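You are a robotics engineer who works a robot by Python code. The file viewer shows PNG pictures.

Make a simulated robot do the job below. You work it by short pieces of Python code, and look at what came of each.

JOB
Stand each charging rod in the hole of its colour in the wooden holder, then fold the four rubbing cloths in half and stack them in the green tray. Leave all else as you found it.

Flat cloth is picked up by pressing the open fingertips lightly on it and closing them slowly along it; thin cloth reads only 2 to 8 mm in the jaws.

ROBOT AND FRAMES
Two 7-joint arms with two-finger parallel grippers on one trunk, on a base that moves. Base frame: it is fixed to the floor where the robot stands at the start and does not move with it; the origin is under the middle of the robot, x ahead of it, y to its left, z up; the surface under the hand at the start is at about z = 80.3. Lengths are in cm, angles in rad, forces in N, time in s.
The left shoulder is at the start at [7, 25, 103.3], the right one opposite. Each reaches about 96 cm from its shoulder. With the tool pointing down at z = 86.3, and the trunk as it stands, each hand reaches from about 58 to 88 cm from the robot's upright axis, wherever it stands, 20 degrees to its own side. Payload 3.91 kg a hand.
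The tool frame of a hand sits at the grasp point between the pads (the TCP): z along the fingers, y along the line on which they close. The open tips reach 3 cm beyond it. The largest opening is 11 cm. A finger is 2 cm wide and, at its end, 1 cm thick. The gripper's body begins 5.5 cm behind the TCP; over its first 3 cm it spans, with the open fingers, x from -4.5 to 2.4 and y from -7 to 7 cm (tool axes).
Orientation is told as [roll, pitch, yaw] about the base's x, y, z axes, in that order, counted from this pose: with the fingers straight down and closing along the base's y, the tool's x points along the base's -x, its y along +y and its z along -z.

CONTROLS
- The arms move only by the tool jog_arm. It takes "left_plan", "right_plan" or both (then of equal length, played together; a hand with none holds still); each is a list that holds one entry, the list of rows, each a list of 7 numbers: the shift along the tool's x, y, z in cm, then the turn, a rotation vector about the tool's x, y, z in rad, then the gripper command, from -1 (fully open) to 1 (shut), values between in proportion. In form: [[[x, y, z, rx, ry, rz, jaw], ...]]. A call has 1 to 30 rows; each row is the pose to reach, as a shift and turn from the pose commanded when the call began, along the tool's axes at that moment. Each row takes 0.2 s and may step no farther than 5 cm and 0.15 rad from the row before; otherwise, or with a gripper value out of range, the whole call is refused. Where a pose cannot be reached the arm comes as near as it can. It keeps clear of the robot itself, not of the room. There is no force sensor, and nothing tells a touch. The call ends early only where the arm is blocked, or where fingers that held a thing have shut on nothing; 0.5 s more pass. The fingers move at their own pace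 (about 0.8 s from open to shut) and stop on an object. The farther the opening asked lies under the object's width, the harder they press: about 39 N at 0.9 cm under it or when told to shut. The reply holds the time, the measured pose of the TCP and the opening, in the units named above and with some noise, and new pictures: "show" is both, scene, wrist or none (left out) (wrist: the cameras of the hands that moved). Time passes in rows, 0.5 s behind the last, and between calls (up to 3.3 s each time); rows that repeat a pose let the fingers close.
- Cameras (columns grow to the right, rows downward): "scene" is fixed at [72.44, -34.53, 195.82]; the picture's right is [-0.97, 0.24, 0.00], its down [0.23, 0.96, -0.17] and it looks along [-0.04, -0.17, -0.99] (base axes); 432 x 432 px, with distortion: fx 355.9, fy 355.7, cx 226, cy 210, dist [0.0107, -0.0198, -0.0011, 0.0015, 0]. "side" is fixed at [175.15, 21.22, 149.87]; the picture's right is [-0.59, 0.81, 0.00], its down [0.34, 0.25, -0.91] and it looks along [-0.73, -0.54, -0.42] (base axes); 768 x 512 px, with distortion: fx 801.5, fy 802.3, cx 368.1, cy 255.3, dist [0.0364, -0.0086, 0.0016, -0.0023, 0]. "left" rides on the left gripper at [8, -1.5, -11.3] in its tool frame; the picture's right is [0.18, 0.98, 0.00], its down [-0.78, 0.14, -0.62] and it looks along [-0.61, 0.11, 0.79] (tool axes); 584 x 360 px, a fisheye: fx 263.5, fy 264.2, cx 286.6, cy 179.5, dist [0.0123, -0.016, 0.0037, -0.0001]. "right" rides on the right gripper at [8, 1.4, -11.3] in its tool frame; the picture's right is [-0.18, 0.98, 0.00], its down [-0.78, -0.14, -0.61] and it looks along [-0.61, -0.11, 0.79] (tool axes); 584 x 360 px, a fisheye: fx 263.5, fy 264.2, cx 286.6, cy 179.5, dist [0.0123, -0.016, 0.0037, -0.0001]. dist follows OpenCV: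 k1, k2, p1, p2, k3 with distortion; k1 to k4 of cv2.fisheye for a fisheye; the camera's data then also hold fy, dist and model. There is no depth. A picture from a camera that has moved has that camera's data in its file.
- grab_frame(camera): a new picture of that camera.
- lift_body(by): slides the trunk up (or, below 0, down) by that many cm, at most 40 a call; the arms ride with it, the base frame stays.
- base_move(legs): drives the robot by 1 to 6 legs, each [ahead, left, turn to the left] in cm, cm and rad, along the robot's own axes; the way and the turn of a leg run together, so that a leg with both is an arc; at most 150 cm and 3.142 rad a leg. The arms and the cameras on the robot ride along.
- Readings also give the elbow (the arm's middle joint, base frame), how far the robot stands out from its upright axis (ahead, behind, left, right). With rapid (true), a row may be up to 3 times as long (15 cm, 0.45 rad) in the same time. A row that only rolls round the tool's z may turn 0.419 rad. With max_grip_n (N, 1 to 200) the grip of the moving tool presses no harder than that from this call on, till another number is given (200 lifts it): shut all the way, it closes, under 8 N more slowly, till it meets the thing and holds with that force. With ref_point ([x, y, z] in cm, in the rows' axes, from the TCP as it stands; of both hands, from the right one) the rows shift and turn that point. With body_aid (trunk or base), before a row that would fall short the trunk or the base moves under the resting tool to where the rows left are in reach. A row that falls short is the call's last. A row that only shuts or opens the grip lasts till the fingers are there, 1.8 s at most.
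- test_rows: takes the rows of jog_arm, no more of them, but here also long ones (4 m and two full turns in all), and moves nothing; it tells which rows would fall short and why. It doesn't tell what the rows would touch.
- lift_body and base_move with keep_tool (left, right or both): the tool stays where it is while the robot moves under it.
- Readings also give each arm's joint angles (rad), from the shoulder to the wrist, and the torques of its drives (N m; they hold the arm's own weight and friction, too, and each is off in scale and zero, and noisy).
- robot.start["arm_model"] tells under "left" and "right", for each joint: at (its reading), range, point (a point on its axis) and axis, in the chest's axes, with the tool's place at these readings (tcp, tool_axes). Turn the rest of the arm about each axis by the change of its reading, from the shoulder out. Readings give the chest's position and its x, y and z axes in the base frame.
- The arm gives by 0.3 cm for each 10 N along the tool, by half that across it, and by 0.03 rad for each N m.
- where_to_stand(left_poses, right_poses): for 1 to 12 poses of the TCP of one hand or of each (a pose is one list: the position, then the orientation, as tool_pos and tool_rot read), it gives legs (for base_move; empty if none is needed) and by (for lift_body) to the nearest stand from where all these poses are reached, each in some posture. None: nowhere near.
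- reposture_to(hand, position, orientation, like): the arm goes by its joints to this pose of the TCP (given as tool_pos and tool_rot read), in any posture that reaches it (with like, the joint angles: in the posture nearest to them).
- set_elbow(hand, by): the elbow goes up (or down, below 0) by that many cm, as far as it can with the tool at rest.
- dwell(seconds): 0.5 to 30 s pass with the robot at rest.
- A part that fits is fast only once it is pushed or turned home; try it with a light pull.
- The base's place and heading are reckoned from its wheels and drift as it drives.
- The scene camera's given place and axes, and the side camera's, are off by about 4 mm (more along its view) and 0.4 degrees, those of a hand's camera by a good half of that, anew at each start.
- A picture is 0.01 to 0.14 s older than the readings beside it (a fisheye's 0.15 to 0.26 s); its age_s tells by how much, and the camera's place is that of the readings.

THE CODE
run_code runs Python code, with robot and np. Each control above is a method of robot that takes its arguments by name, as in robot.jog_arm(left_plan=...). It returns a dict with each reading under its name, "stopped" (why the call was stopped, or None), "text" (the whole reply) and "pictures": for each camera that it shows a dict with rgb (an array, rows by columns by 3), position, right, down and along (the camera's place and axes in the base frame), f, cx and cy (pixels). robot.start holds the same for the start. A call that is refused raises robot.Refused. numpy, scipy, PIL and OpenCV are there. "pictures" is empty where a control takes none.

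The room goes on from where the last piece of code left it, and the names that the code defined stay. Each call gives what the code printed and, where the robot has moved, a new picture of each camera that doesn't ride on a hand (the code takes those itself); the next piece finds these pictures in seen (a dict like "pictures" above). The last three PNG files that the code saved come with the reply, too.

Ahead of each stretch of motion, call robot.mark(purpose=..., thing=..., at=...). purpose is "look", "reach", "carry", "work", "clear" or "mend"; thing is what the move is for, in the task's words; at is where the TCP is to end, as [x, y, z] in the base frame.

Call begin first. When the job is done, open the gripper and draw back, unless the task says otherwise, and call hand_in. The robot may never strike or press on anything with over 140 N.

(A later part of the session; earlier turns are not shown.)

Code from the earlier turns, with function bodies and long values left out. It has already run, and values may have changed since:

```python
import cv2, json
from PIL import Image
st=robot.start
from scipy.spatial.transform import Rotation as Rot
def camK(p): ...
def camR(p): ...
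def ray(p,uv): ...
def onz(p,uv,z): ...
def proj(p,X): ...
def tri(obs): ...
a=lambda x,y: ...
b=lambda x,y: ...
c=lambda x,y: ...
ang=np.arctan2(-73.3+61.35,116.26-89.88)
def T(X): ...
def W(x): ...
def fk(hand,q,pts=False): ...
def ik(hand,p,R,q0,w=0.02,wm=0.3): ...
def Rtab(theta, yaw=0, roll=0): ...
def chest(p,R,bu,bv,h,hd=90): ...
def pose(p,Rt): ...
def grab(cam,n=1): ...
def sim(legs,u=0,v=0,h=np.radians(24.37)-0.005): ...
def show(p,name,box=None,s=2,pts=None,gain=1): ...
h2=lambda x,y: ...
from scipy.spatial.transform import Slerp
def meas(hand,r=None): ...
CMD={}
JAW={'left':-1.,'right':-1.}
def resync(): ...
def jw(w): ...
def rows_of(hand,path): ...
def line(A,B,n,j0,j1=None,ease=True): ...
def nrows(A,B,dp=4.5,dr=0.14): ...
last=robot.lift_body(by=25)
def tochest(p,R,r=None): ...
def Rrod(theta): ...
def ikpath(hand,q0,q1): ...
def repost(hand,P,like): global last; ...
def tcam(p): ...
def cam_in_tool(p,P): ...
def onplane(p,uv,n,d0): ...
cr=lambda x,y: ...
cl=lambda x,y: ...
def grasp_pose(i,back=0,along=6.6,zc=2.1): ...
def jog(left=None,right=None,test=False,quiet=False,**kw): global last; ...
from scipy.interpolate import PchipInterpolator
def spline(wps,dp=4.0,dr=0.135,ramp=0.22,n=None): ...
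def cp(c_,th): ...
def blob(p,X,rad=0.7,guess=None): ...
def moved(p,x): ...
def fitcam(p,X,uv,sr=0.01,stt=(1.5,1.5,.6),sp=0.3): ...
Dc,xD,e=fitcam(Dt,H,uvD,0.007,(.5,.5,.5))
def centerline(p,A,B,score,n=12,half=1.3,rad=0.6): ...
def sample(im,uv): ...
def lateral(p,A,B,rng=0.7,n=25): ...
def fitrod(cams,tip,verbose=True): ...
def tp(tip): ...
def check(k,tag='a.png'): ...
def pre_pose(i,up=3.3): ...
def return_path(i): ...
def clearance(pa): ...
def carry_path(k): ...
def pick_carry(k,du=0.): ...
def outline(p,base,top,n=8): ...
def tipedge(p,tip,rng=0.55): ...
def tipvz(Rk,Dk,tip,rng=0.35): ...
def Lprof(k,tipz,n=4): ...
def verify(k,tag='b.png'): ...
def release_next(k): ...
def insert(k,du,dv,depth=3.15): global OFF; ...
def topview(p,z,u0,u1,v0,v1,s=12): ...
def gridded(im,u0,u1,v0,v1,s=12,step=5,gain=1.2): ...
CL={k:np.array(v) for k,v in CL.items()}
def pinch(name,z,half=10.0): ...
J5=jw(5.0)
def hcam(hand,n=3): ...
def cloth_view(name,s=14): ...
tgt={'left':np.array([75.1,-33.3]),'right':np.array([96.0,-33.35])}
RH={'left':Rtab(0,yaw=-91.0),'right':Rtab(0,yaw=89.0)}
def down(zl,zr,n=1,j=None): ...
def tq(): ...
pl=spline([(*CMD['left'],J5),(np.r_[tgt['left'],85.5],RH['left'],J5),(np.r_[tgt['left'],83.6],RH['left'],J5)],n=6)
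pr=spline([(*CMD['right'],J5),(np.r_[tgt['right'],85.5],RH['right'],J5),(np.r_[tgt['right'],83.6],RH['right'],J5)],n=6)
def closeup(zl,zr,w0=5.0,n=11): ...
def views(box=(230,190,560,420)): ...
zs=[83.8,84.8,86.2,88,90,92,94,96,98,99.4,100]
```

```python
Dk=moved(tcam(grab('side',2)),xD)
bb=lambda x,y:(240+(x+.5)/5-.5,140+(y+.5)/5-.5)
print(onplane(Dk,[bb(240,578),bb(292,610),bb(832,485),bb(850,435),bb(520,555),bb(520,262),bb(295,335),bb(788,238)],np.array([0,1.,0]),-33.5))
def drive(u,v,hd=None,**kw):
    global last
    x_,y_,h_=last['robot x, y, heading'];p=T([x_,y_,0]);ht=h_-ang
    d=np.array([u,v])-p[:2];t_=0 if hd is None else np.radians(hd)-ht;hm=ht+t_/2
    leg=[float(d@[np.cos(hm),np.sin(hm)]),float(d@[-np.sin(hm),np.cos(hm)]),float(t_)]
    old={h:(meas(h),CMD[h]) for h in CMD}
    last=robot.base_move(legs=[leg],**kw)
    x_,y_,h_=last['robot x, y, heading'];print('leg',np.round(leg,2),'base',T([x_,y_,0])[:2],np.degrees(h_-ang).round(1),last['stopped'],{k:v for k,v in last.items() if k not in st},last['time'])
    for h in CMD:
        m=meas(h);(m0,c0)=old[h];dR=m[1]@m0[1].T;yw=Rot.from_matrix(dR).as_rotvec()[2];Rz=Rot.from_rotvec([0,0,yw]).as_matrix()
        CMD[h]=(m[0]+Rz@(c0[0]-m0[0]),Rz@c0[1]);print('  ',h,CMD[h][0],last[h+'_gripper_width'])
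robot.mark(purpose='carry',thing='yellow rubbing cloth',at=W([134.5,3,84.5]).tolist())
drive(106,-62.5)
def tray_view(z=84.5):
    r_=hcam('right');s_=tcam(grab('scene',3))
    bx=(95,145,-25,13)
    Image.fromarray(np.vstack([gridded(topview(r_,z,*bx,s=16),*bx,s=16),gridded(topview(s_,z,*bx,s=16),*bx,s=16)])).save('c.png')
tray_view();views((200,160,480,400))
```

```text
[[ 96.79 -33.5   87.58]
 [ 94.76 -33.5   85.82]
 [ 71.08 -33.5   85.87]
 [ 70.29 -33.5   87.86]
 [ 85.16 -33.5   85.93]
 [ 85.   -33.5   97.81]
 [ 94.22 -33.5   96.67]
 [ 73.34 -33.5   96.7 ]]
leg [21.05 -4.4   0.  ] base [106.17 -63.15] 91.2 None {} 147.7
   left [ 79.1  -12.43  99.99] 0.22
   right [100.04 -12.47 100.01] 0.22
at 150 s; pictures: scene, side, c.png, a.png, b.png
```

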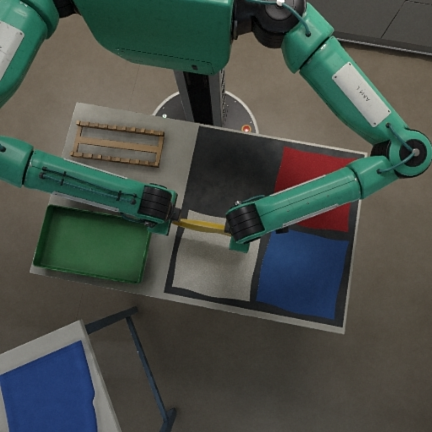

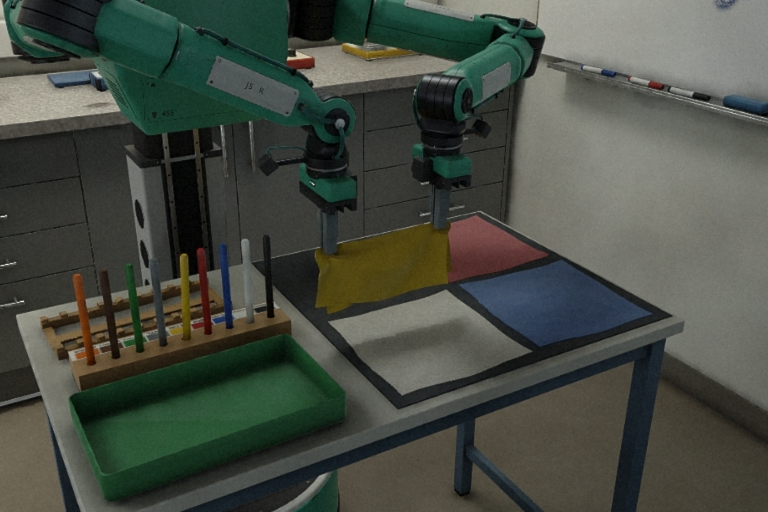

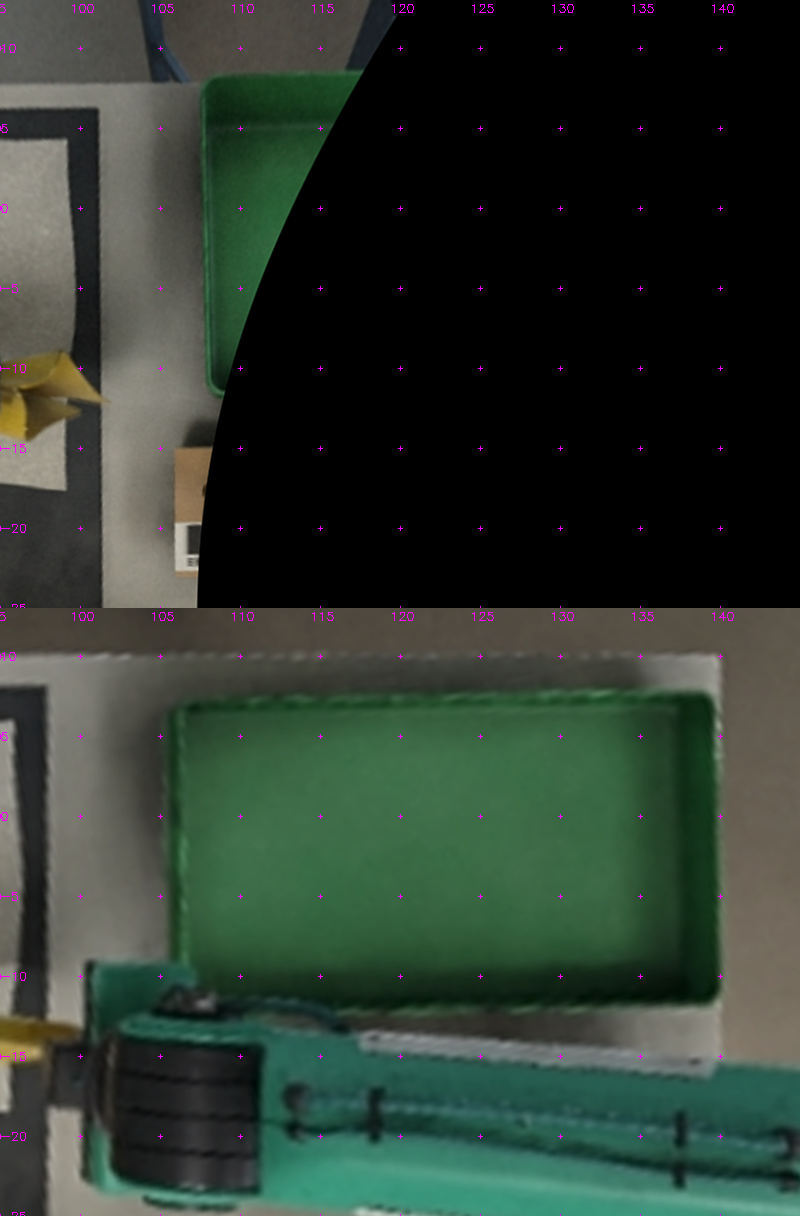

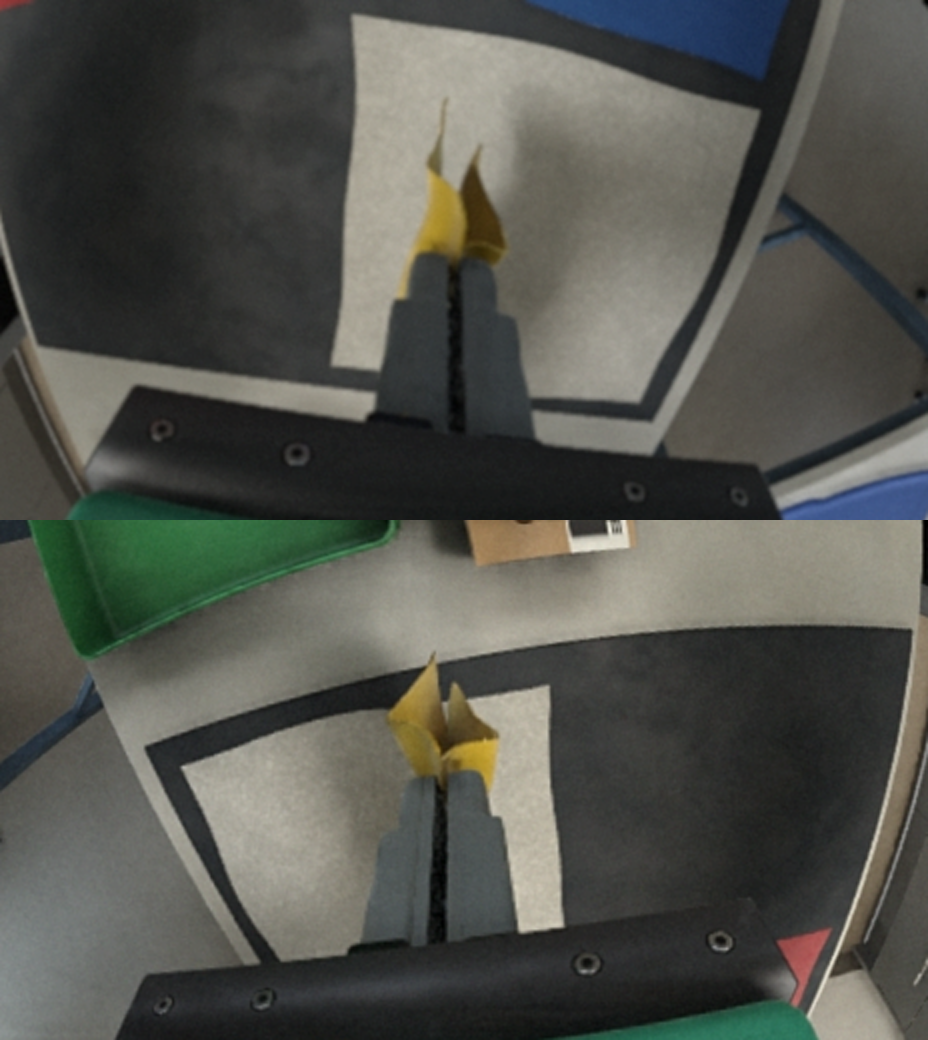

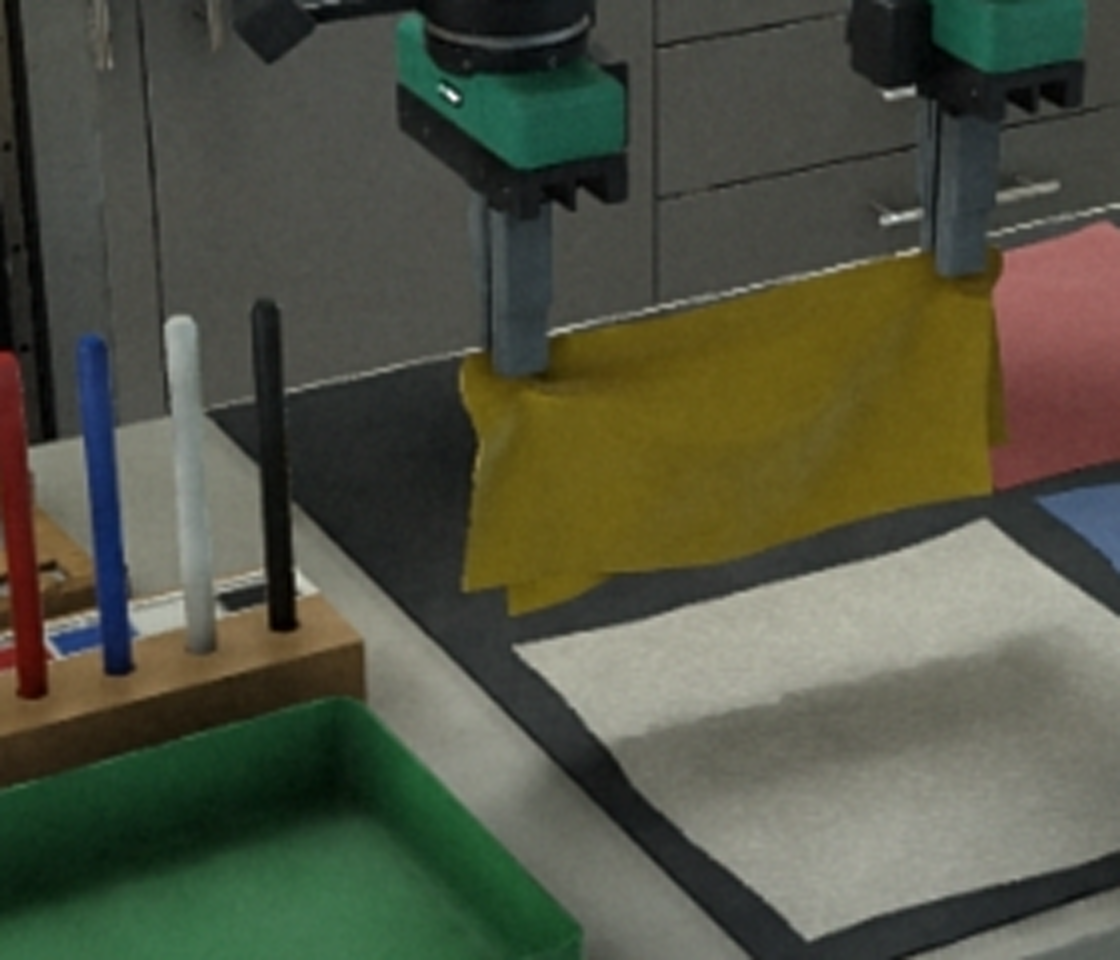

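```python
def pairpath(wps,sep,dp=3.0,n=None,jaw=1):
    """wps: centre (u,v,z,yaw deg) after the present pose; keeps the hands sep apart"""
    out={}
    for hand,sg in(('left',-1),('right',1)):
        w=[(*CMD[hand],JAW[hand])]
        for x in wps:
            u_,v_,z_,yw=x[:4];d=np.array([np.cos(np.radians(yw)),np.sin(np.radians(yw)),0])
            w.append((np.array([u_,v_,z_])+sg*d*sep/2+HOFF[hand],Rtab(0,yaw=90*sg+yw),x[4] if len(x)>4 else jaw))
        out[hand]=w
    n=n or max(len(spline(out[h],dp=dp)) for h in out)
    # common timing for both hands
    Pm=(np.array([w[0] for w in out['left']])+np.array([w[0] for w in out['right']]))/2
    s=np.r_[0,np.cumsum(np.maximum(np.linalg.norm(np.diff(Pm,axis=0),axis=1),1e-3))]
    ss=np.linspace(0,s[-1],600);pm=PchipInterpolator(s,Pm)(ss);c_=np.r_[0,np.cumsum(np.linalg.norm(np.diff(pm,axis=0),axis=1)+1e-9)]
    w=np.ones(n)
    if n>=3: w[0]=.45;w[-1]=.35
    if n>=7: w[1]=.8;w[-2]=.75
    t=np.interp(np.cumsum(w)/w.sum()*c_[-1],c_,ss);res={}
    for h in out:
        fp=PchipInterpolator(s,np.array([w[0] for w in out[h]]));sl=Slerp(s,Rot.from_matrix([w[1] for w in out[h]]));J=[w[2] for w in out[h]]
        res[h]=[(fp(x),sl(min(x,s[-1])).as_matrix(),float(np.interp(x,s,J))) for x in t]
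    return res
HOFF={'left':np.array([0,-0.25,-0.15]),'right':np.zeros(3)}
sep=np.linalg.norm(CMD['left'][0]-CMD['right'][0]);print(sep)
UC=124.5
p1=pairpath([(97,-8.6,100.6,0.5),(116,-8.2,100.4,1),(123.5,-8.4,98.5,1),(UC,-8.3,95.3,1),(UC,-6.9,93.6,1),(UC,-4.8,91.9,1)],sep,dp=2.6)
print(len(p1['left']),jog(**p1,test=True)['text'])
jog(**p1)
views((40,200,380,480))
```

```text
20.940689502215
19 every row is in reach
left at [114.17  -5.17  91.86] err [0.14 0.06 0.11] [0.0, -0.005, -0.0] w 0.22 q [ 1.21  0.07 -1.52  1.33 -1.93  1.5   2.83] cz 128.42 t 154.4
right at [134.9   -4.45  91.76] err [-0.07  0.16 -0.14] [0.0, -0.002, 0.004] w 0.22 q [ 1.63  0.83 -2.12  1.71  1.53 -1.06 -0.69] cz 128.42 t 154.4
at 154 s; pictures: scene, side, a.png, b.png
```

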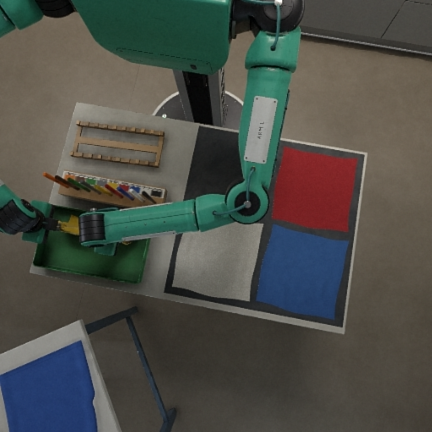

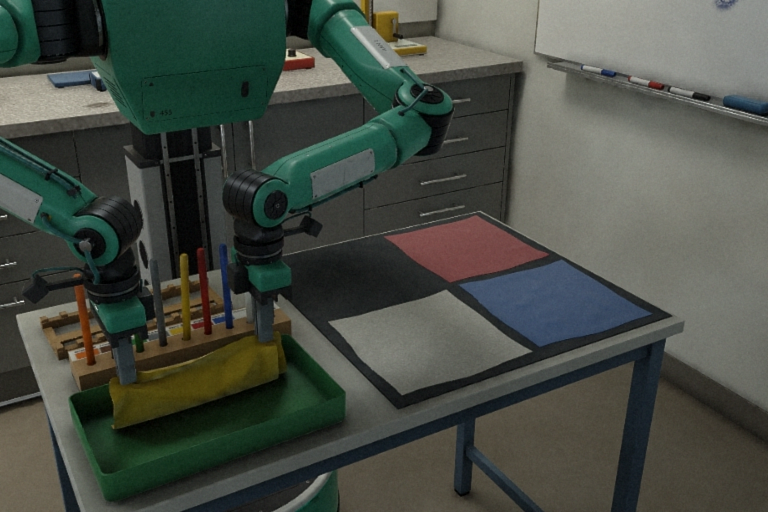

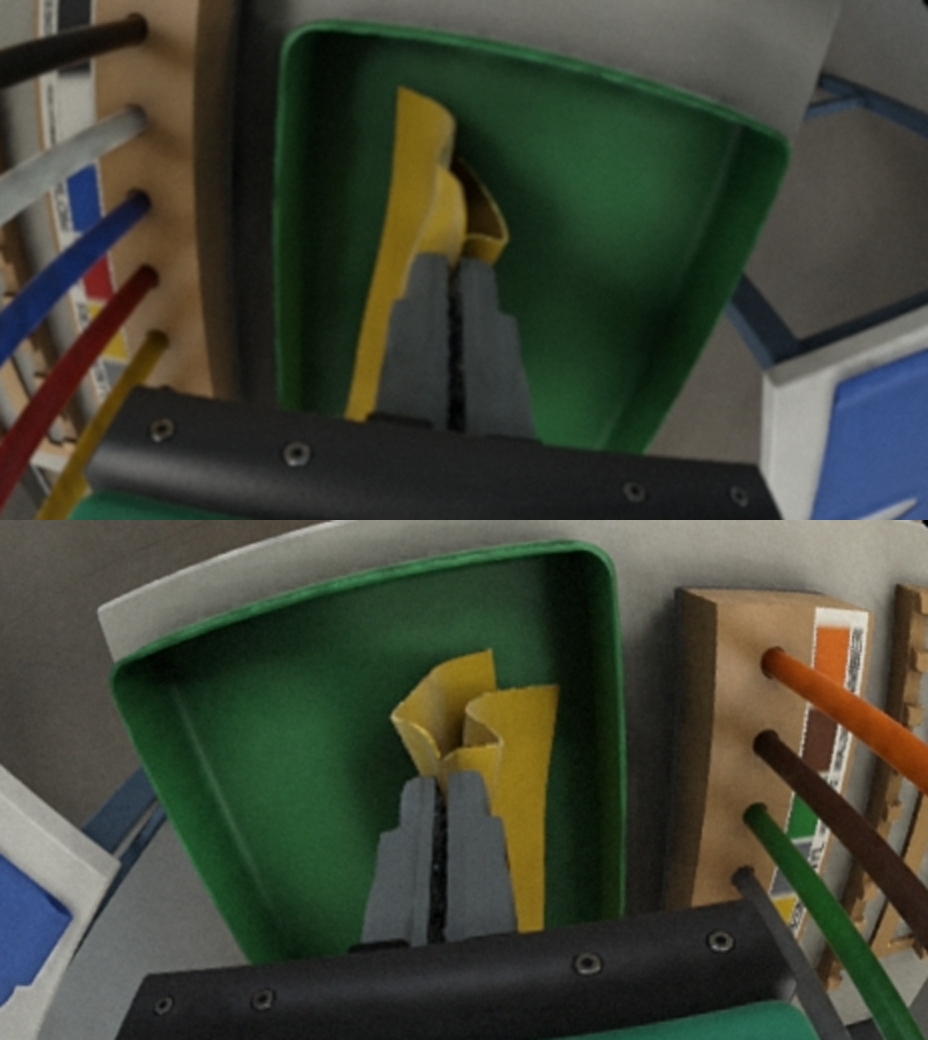

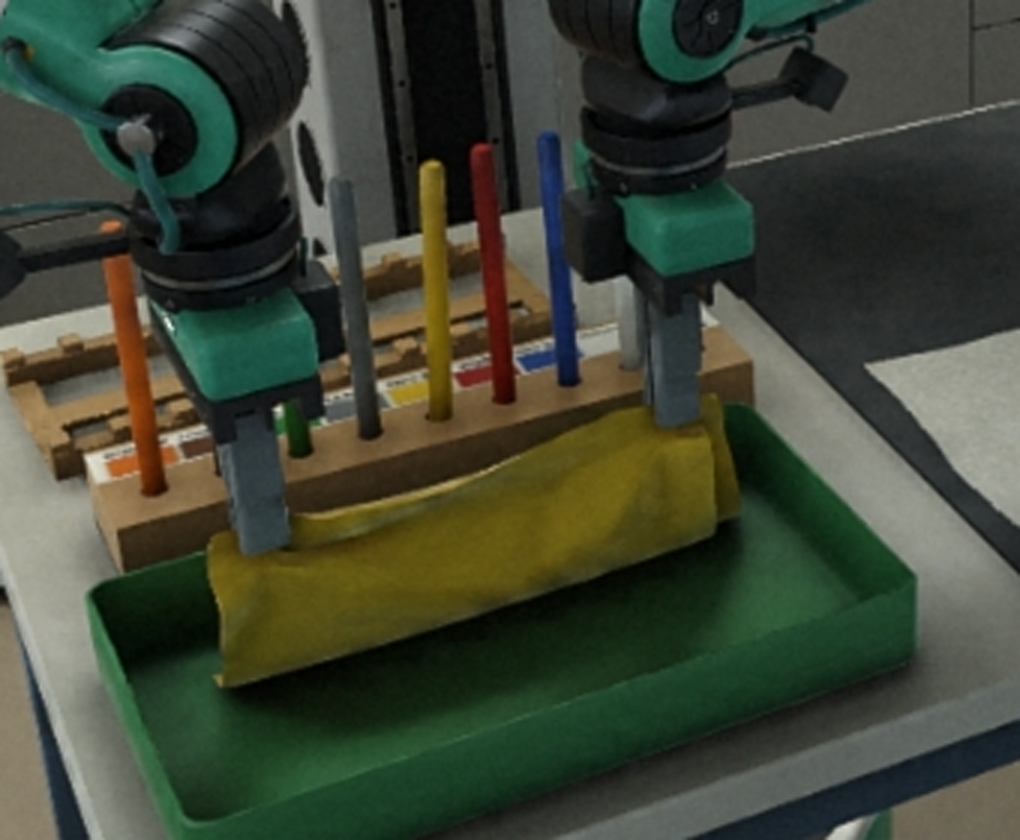

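```python
p2=pairpath([(UC,-1.6,89.2,1),(UC,1.5,86.6,1),(UC,3.6,85.0,1),(UC,4.5,84.4,1)],sep+0.3,dp=1.6)
print(len(p2['left']),jog(**p2,test=True)['text'])
jog(**p2)
views((40,260,380,500))
```

```text
10 every row is in reach
left at [114.08   4.13  84.35] err [0.2  0.07 0.1 ] [0.002, -0.002, -0.002] w 0.22 q [ 1.16 -0.12 -1.53  0.77 -1.93  1.34  2.49] cz 128.2 t 156.8
right at [134.9    4.78  84.36] err [-0.22  0.09 -0.04] [0.004, 0.001, 0.004] w 0.22 q [ 1.45  0.62 -2.06  1.25  1.65 -1.   -0.94] cz 128.2 t 156.8
at 157 s; pictures: scene, side, a.png, b.png
```

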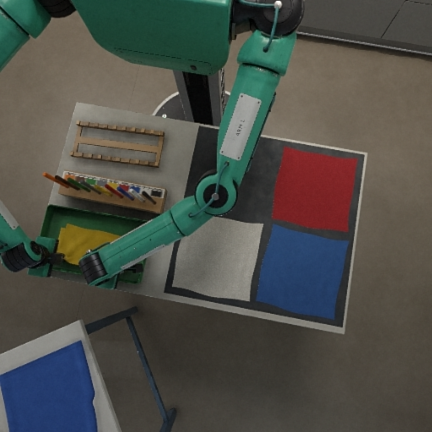

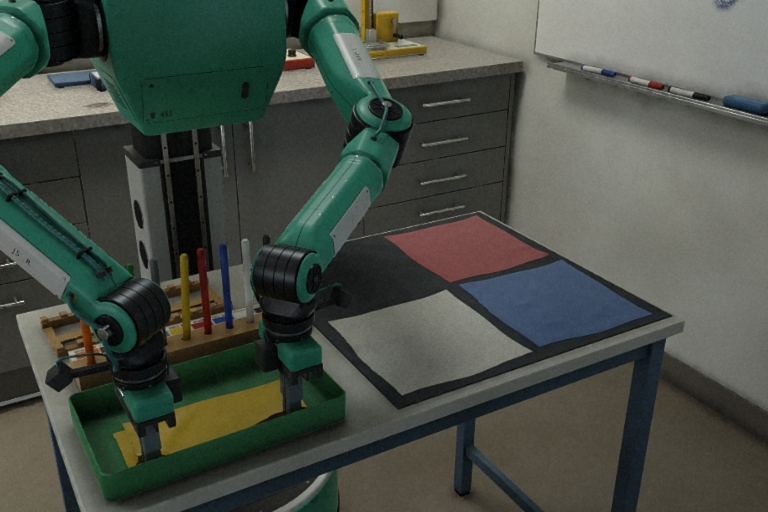

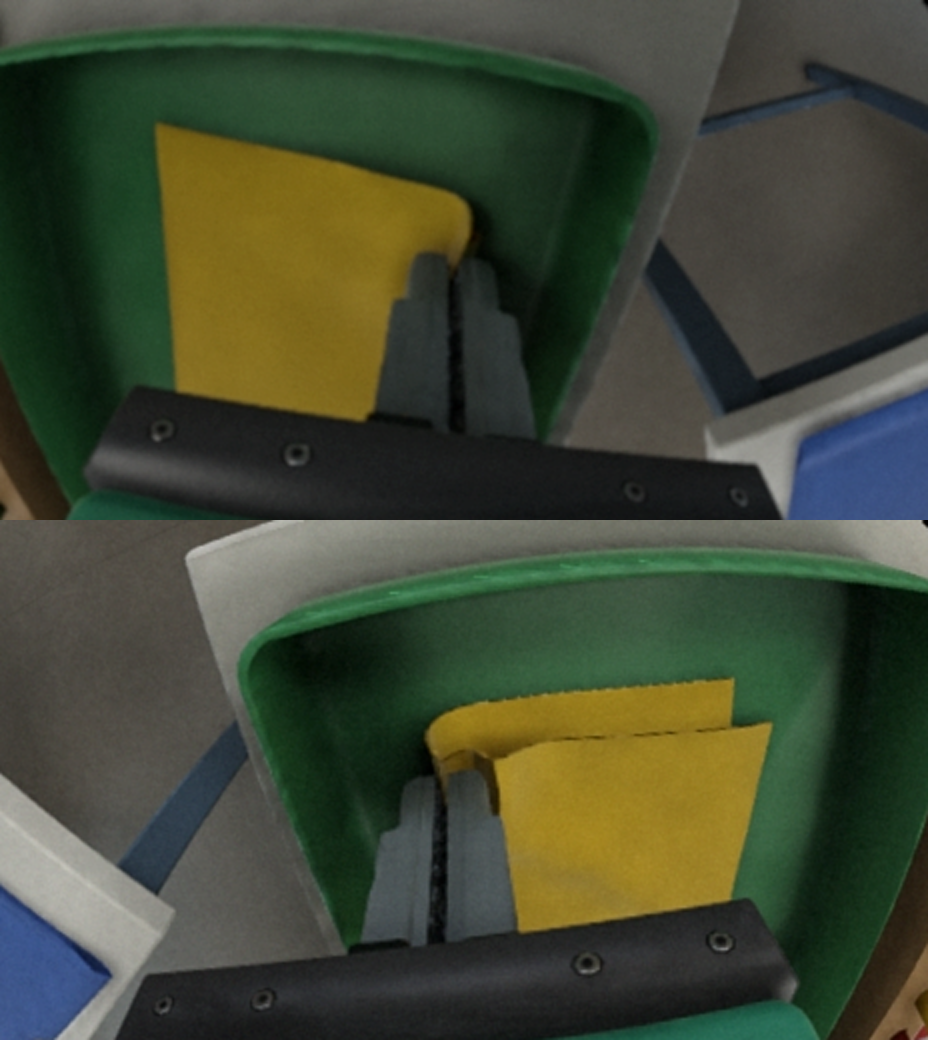

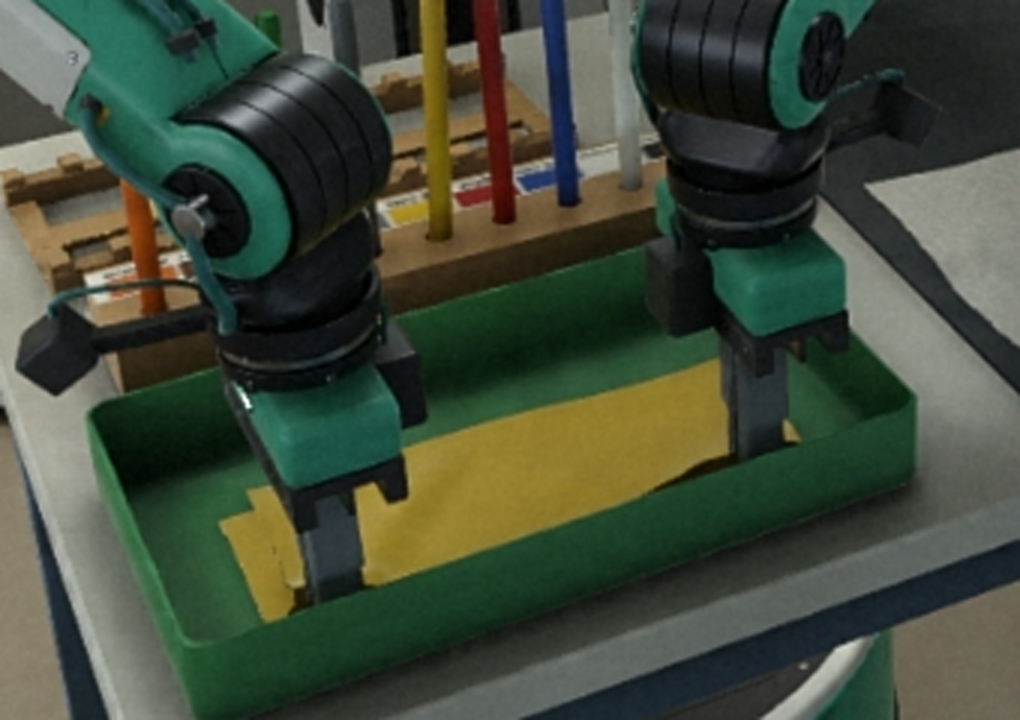

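```python
def release(sep,uc,v,z,w=1.8):
    p=pairpath([(uc,v+0.01,z,1,1)],sep-0.3,n=1)
    for h in p: p[h]=[(p[h][0][0],p[h][0][1],jw(w))]*2
    jog(**p,quiet=True)
robot.mark(purpose='clear',thing='yellow rubbing cloth',at=W([134.9,4.7,90]).tolist())
release(sep,UC,4.5,84.4)
p=pairpath([(UC,4.6,87,1,jw(1.8)),(UC-0.5,3.8,90.2,1,jw(2))],sep-0.3,dp=2.5)
jog(**p)
views((40,260,380,500))
```

```text
left at [113.78   3.44  90.16] err [0.1  0.07 0.11] [0.002, -0.002, -0.002] w 1.81 q [ 1.23 -0.05 -1.5   0.95 -1.9   1.43  2.57] cz 128.34 t 159.4
right at [134.16   4.09  90.08] err [-0.16  0.11 -0.12] [0.004, 0.003, 0.004] w 1.82 q [ 1.55  0.67 -2.06  1.37  1.66 -1.07 -0.89] cz 128.34 t 159.4
at 159 s; pictures: scene, side, a.png, b.png
```

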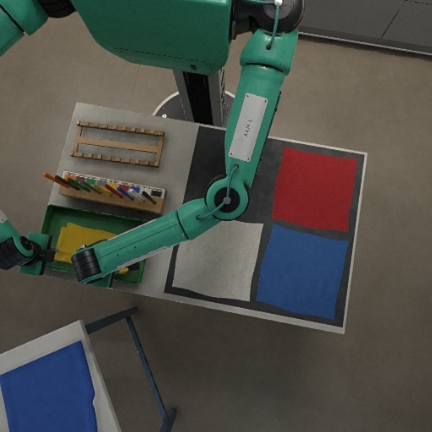

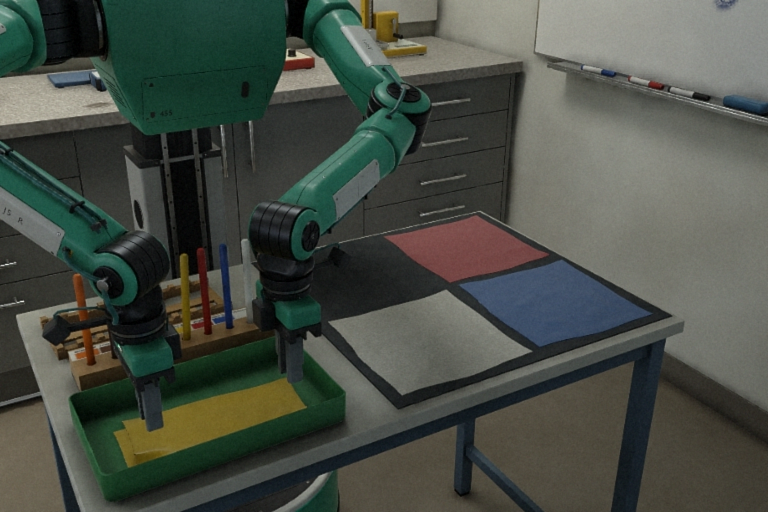

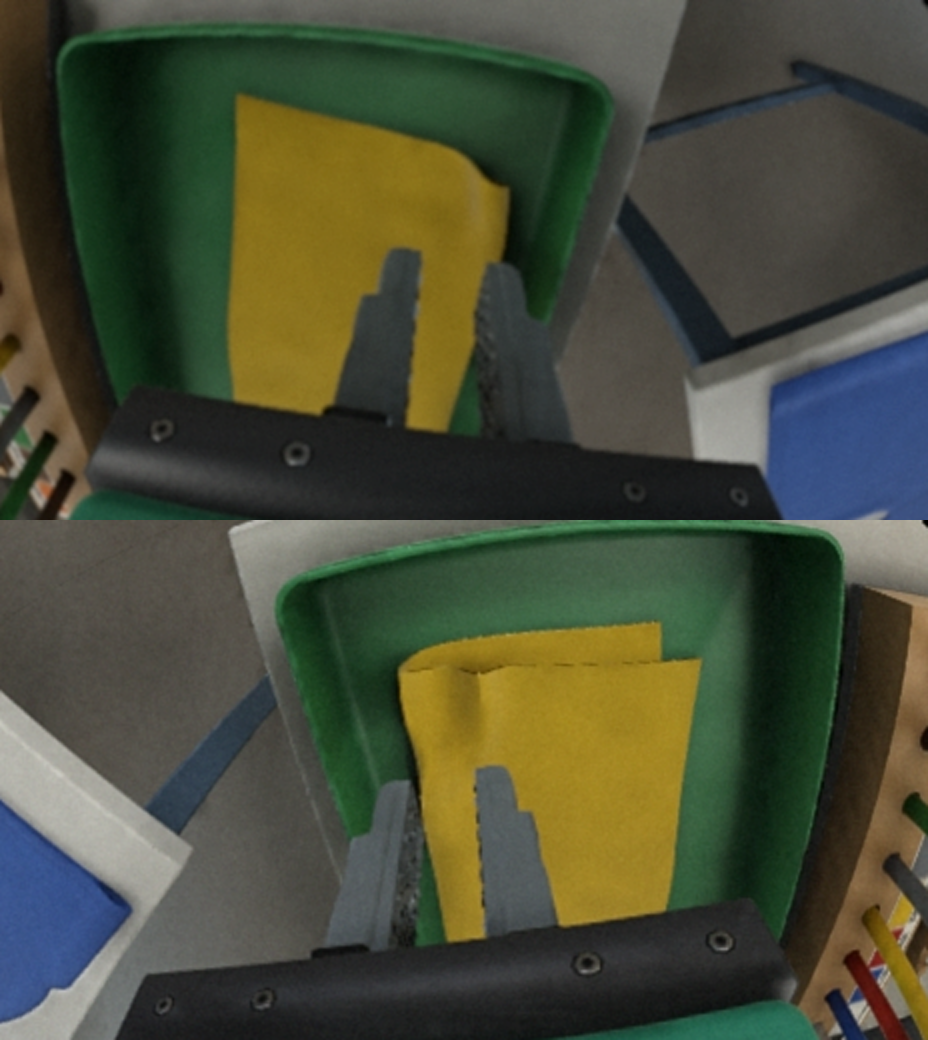

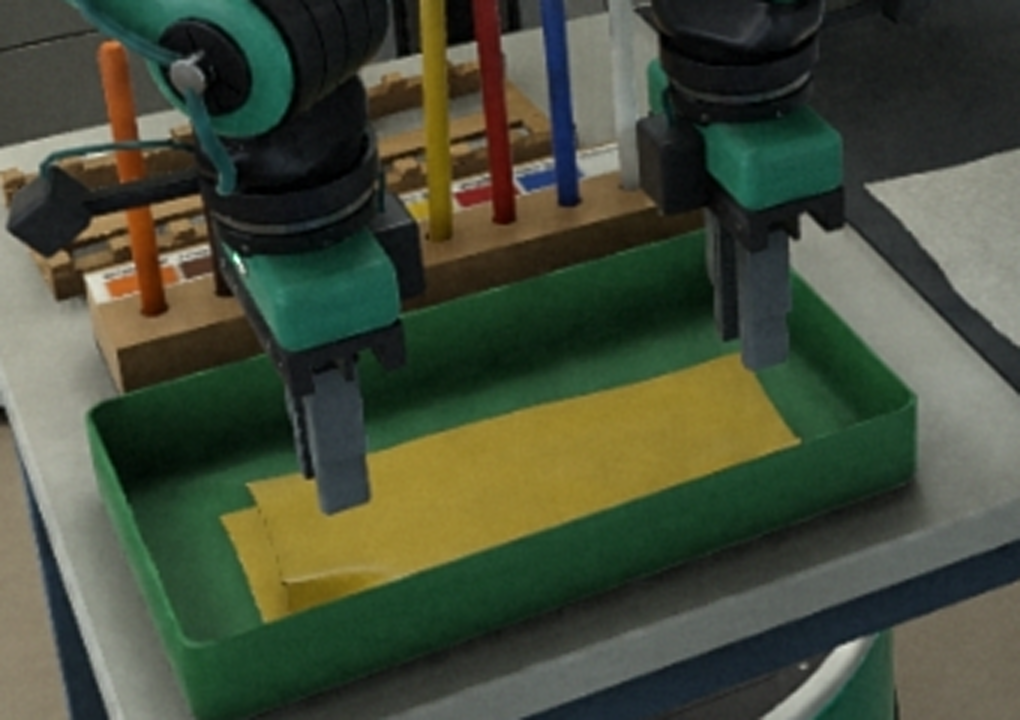

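```python
def tray_hands(z=80.7,name='a.png'):
    ims=[]
    for hand,bx in(('left',(107,127,-12,9)),('right',(122,142,-12,9))):
        ims.append(gridded(topview(hcam(hand),z,*bx,s=34),*bx,s=34,step=2,gain=1.4))
    Image.fromarray(np.hstack(ims)).save(name)
tray_hands()
```

```text
at 159 s; pictures: a.png
```

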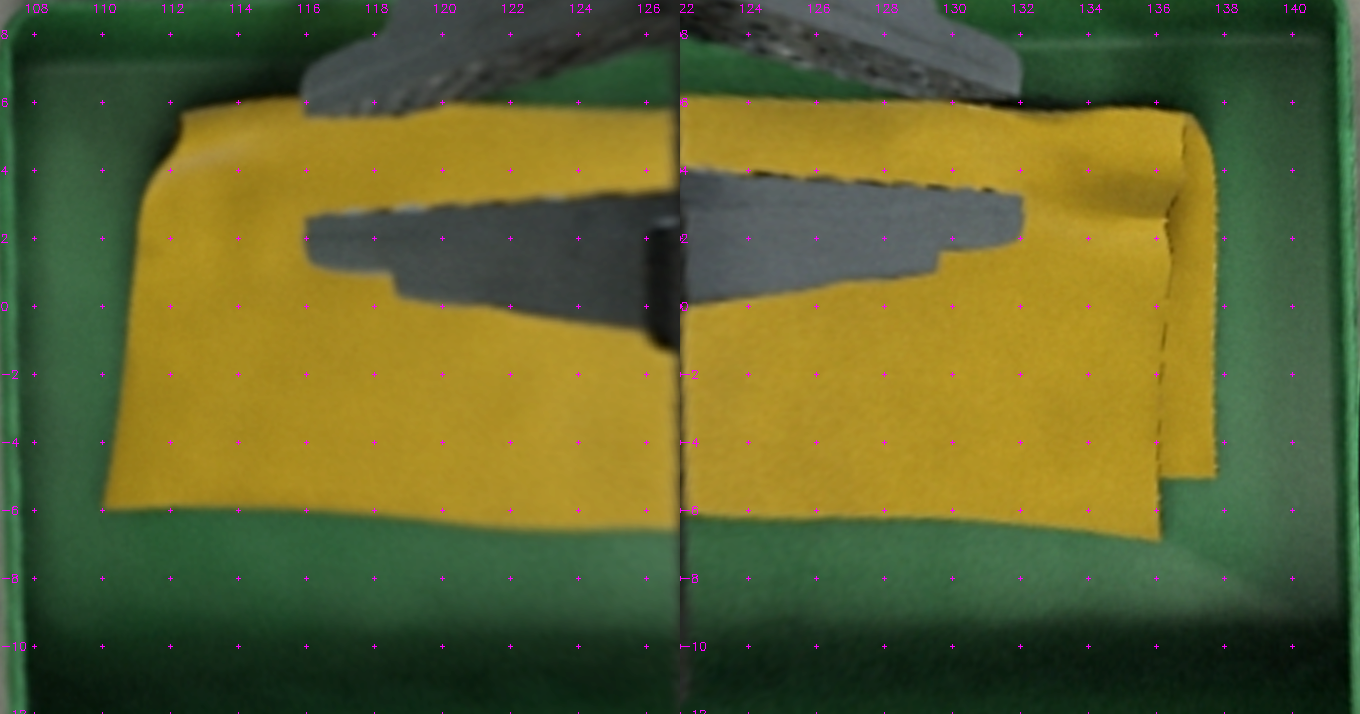

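```python
ODO={'left':np.array([1.1,0.25]),'right':np.array([1.9,0.8])}
J4=jw(4.2)
PP=pinch('white',88.5)
def topair(PP,mids,j,dp=4.0):
    out={}
    for h in('left','right'):
        A=CMD[h];w=[(*A,JAW[h])]
        for s,dv,z in mids:
            p=A[0]*(1-s)+PP[h][0]*s;p[1]+=dv;p[2]=z;w.append((p,Slerp([0,1],Rot.from_matrix([A[1],PP[h][1]]))(s).as_matrix(),JAW[h]*(1-s)+j*s))
        out[h]=w+[(*PP[h],j)]
    n=max(len(spline(out[h],dp=dp)) for h in out)
    return {h:spline(out[h],dp=dp,n=n) for h in out}
p=topair(PP,[(0.4,1.2,90.5),(0.85,0.5,89.8)],J4)
print(len(p['left']),jog(**p,test=True)['text'])
robot.mark(purpose='reach',thing='white rubbing cloth',at=W(pinch('white',83.4)['right'][0]).tolist())
jog(**p)
cv_=cloth_view('white')
s_=tcam(grab('scene',4));bx=(100,145,-25,13);Image.fromarray(gridded(topview(s_,80.7,*bx,s=20),*bx,s=20)).save('c.png')
```

```text
12 every row is in reach
left at [75.01 -6.08 88.46] err [ 0.11  0.07 -0.04] [0.002, -0.0, -0.003] w 4.31 q [ 1.13  0.89 -1.5   1.68 -1.89  1.33  2.37] cz 128.35 t 163.2
right at [95.57 -5.55 88.51] err [-0.13  0.05  0.01] [-0.002, -0.0, 0.005] w 4.32 q [ 1.48 -0.02 -2.01  1.27  1.61 -1.12 -0.25] cz 128.35 t 163.2
at 163 s; pictures: scene, side, a.png, b.png, c.png
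```

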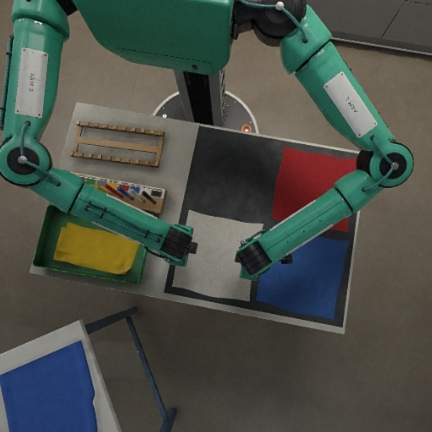

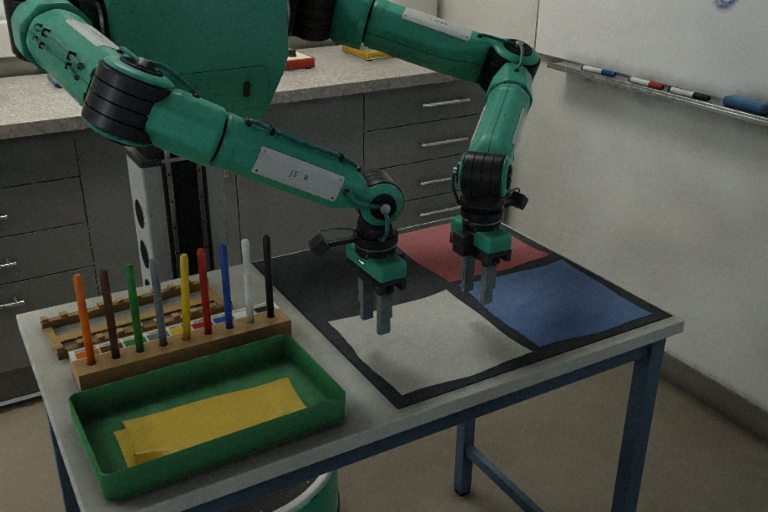

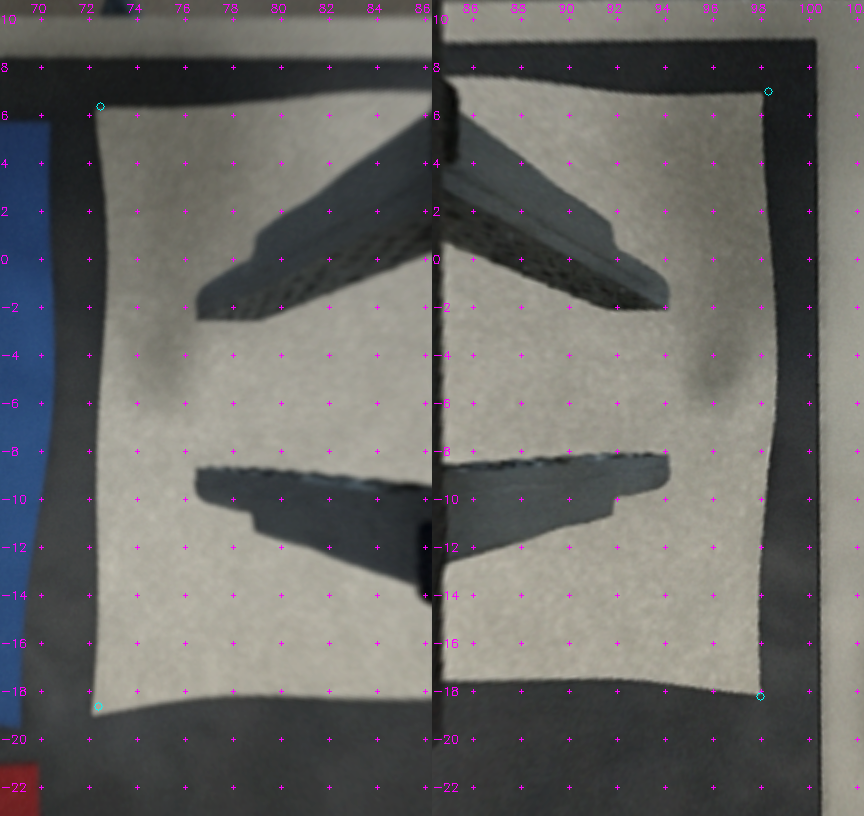

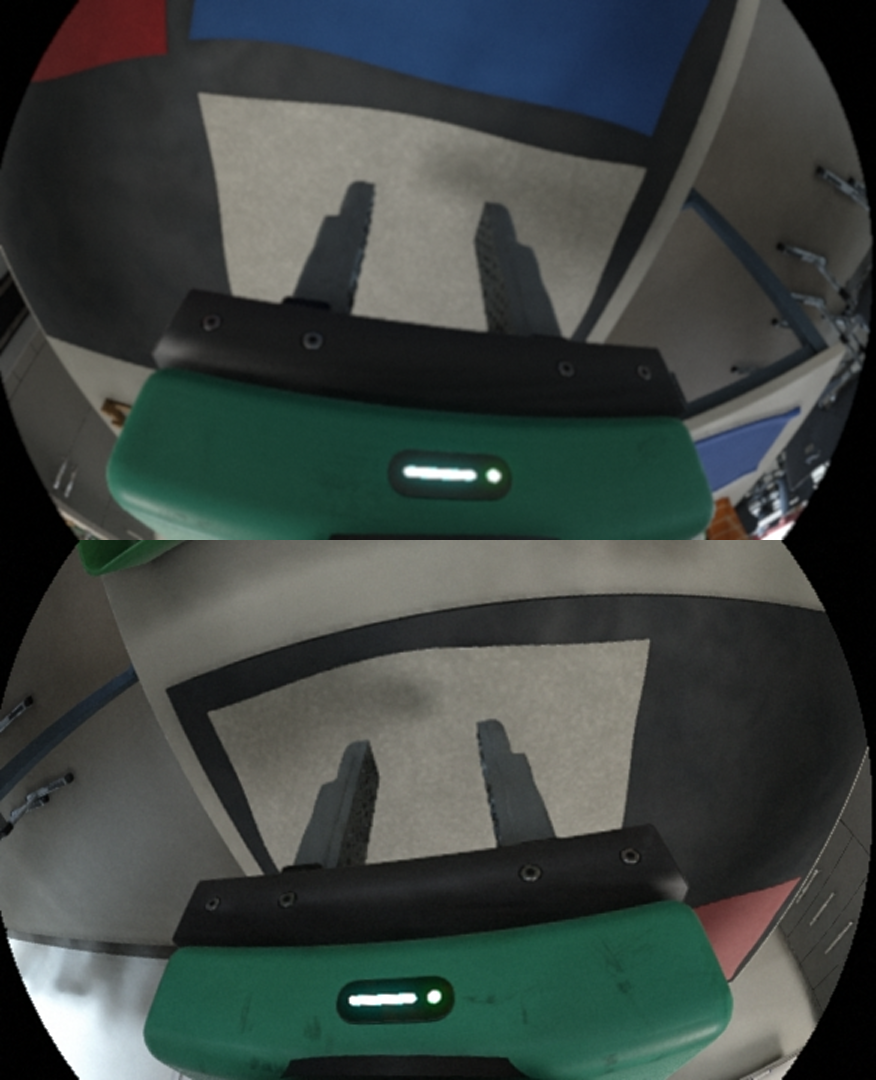

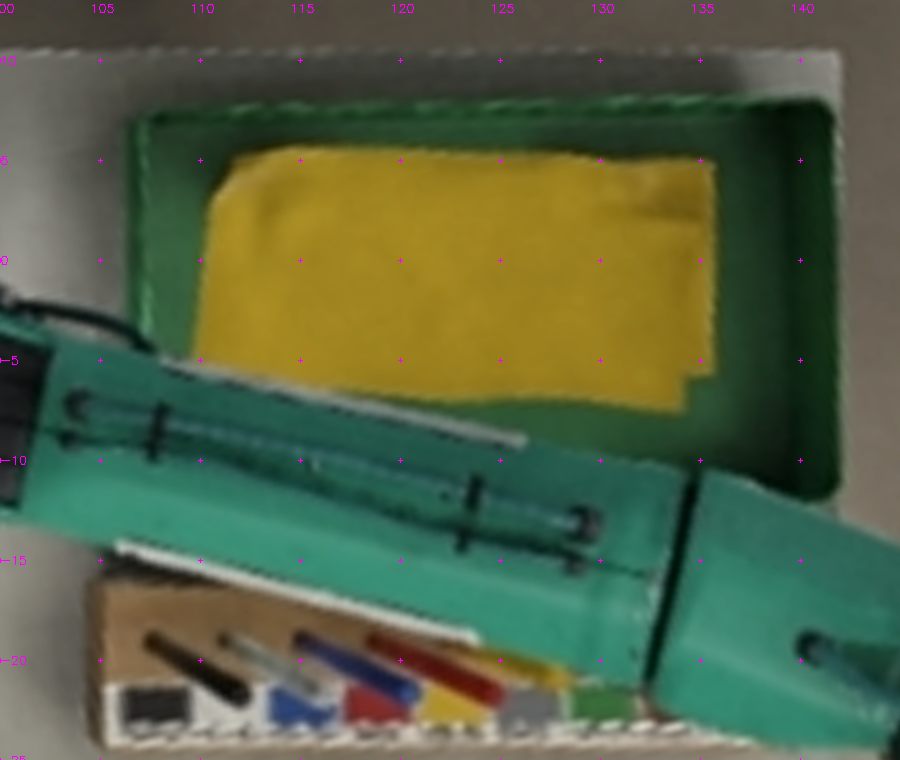

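```python
def touch(zl=83.22,zr=83.36,j=J4):
    o={}
    for h,z in(('left',zl),('right',zr)):
        A=CMD[h];E=np.r_[tgt[h],z];sl=Slerp([0,1],Rot.from_matrix([A[1],RH[h]]))
        o[h]=[(np.r_[A[0][:2]*(1-s)+E[:2]*s,z+(A[0][2]-z)*f],sl(s).as_matrix(),j) for s,f in((.4,.78),(.85,.42),(1,.17),(1,.05),(1,0))]
    jog(**o);tq()
tgt={'left':np.array([74.9,-6.5]),'right':np.array([96.1,-5.85])}
RH={'left':Rtab(0,yaw=-90.0),'right':Rtab(0,yaw=90.0)}
touch()
```

```text
left at [75.05 -6.4  83.35] err [0.15 0.1  0.13] [-0.0, -0.002, -0.003] w 4.04 q [ 1.06  0.85 -1.52  1.61 -1.93  1.25  2.36] cz 128.24 t 164.7
right at [95.96 -5.82 83.54] err [-0.14  0.03  0.18] [0.001, -0.002, 0.007] w 4.03 q [ 1.41 -0.04 -2.07  1.21  1.58 -1.06 -0.27] cz 128.24 t 164.7
   tq [17.26, 5.46, 10.71, 3.02, 0.14, -0.33, 0.02] [25.17, -2.37, 6.63, -0.62, 0.07, 0.29, -0.12]
at 165 s; pictures: scene, side
```

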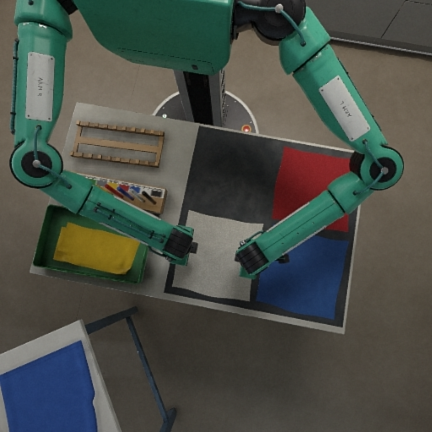

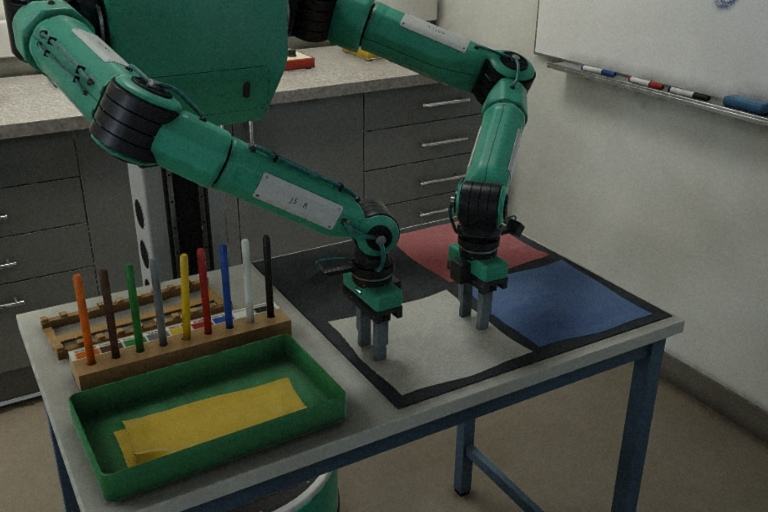

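```python
robot.mark(purpose='work',thing='white rubbing cloth: pinch its middle line',at=W(np.r_[tgt['right'],83.4]).tolist())
closeup(83.12,83.31,4.05,10);tq()
def pinch_view(name):
    C=CL[name];m=C.mean(0)+[1.5,0.2];ims=[]
    for hand in('left','right'):
        p=hcam(hand)
        bx=(m[0]-17,m[0]-3,m[1]-15,m[1]+15) if hand=='left' else (m[0]+3,m[0]+17,m[1]-15,m[1]+15)
        im=gridded(topview(p,80.5,*bx,s=28),*bx,s=28,step=2)
        q=meas(hand)[0];cv2.circle(im,(int((q[0]-bx[0])*28),int((bx[3]-q[1])*28)),4,(0,255,255),1);ims.append(im)
    Image.fromarray(np.hstack(ims)).save('c.png')
pinch_view('white');views((300,260,560,410))
```

```text
left at [75.13 -6.4  83.32] err [0.23 0.1  0.2 ] [-0.002, -0.009, -0.003] w 0.17 q [ 1.06  0.85 -1.52  1.61 -1.92  1.25  2.35] cz 128.23 t 169.2
right at [95.82 -5.87 83.55] err [-0.28 -0.02  0.24] [-0.003, 0.003, 0.008] w 0.19 q [ 1.41 -0.04 -2.06  1.2   1.58 -1.06 -0.27] cz 128.23 t 169.2
   tq [16.0, 7.88, 9.65, 1.67, -0.14, -0.07, -0.01] [25.19, -0.21, 6.13, -1.19, -0.12, -0.22, -0.13]
at 169 s; pictures: scene, side, c.png, a.png, b.png
```

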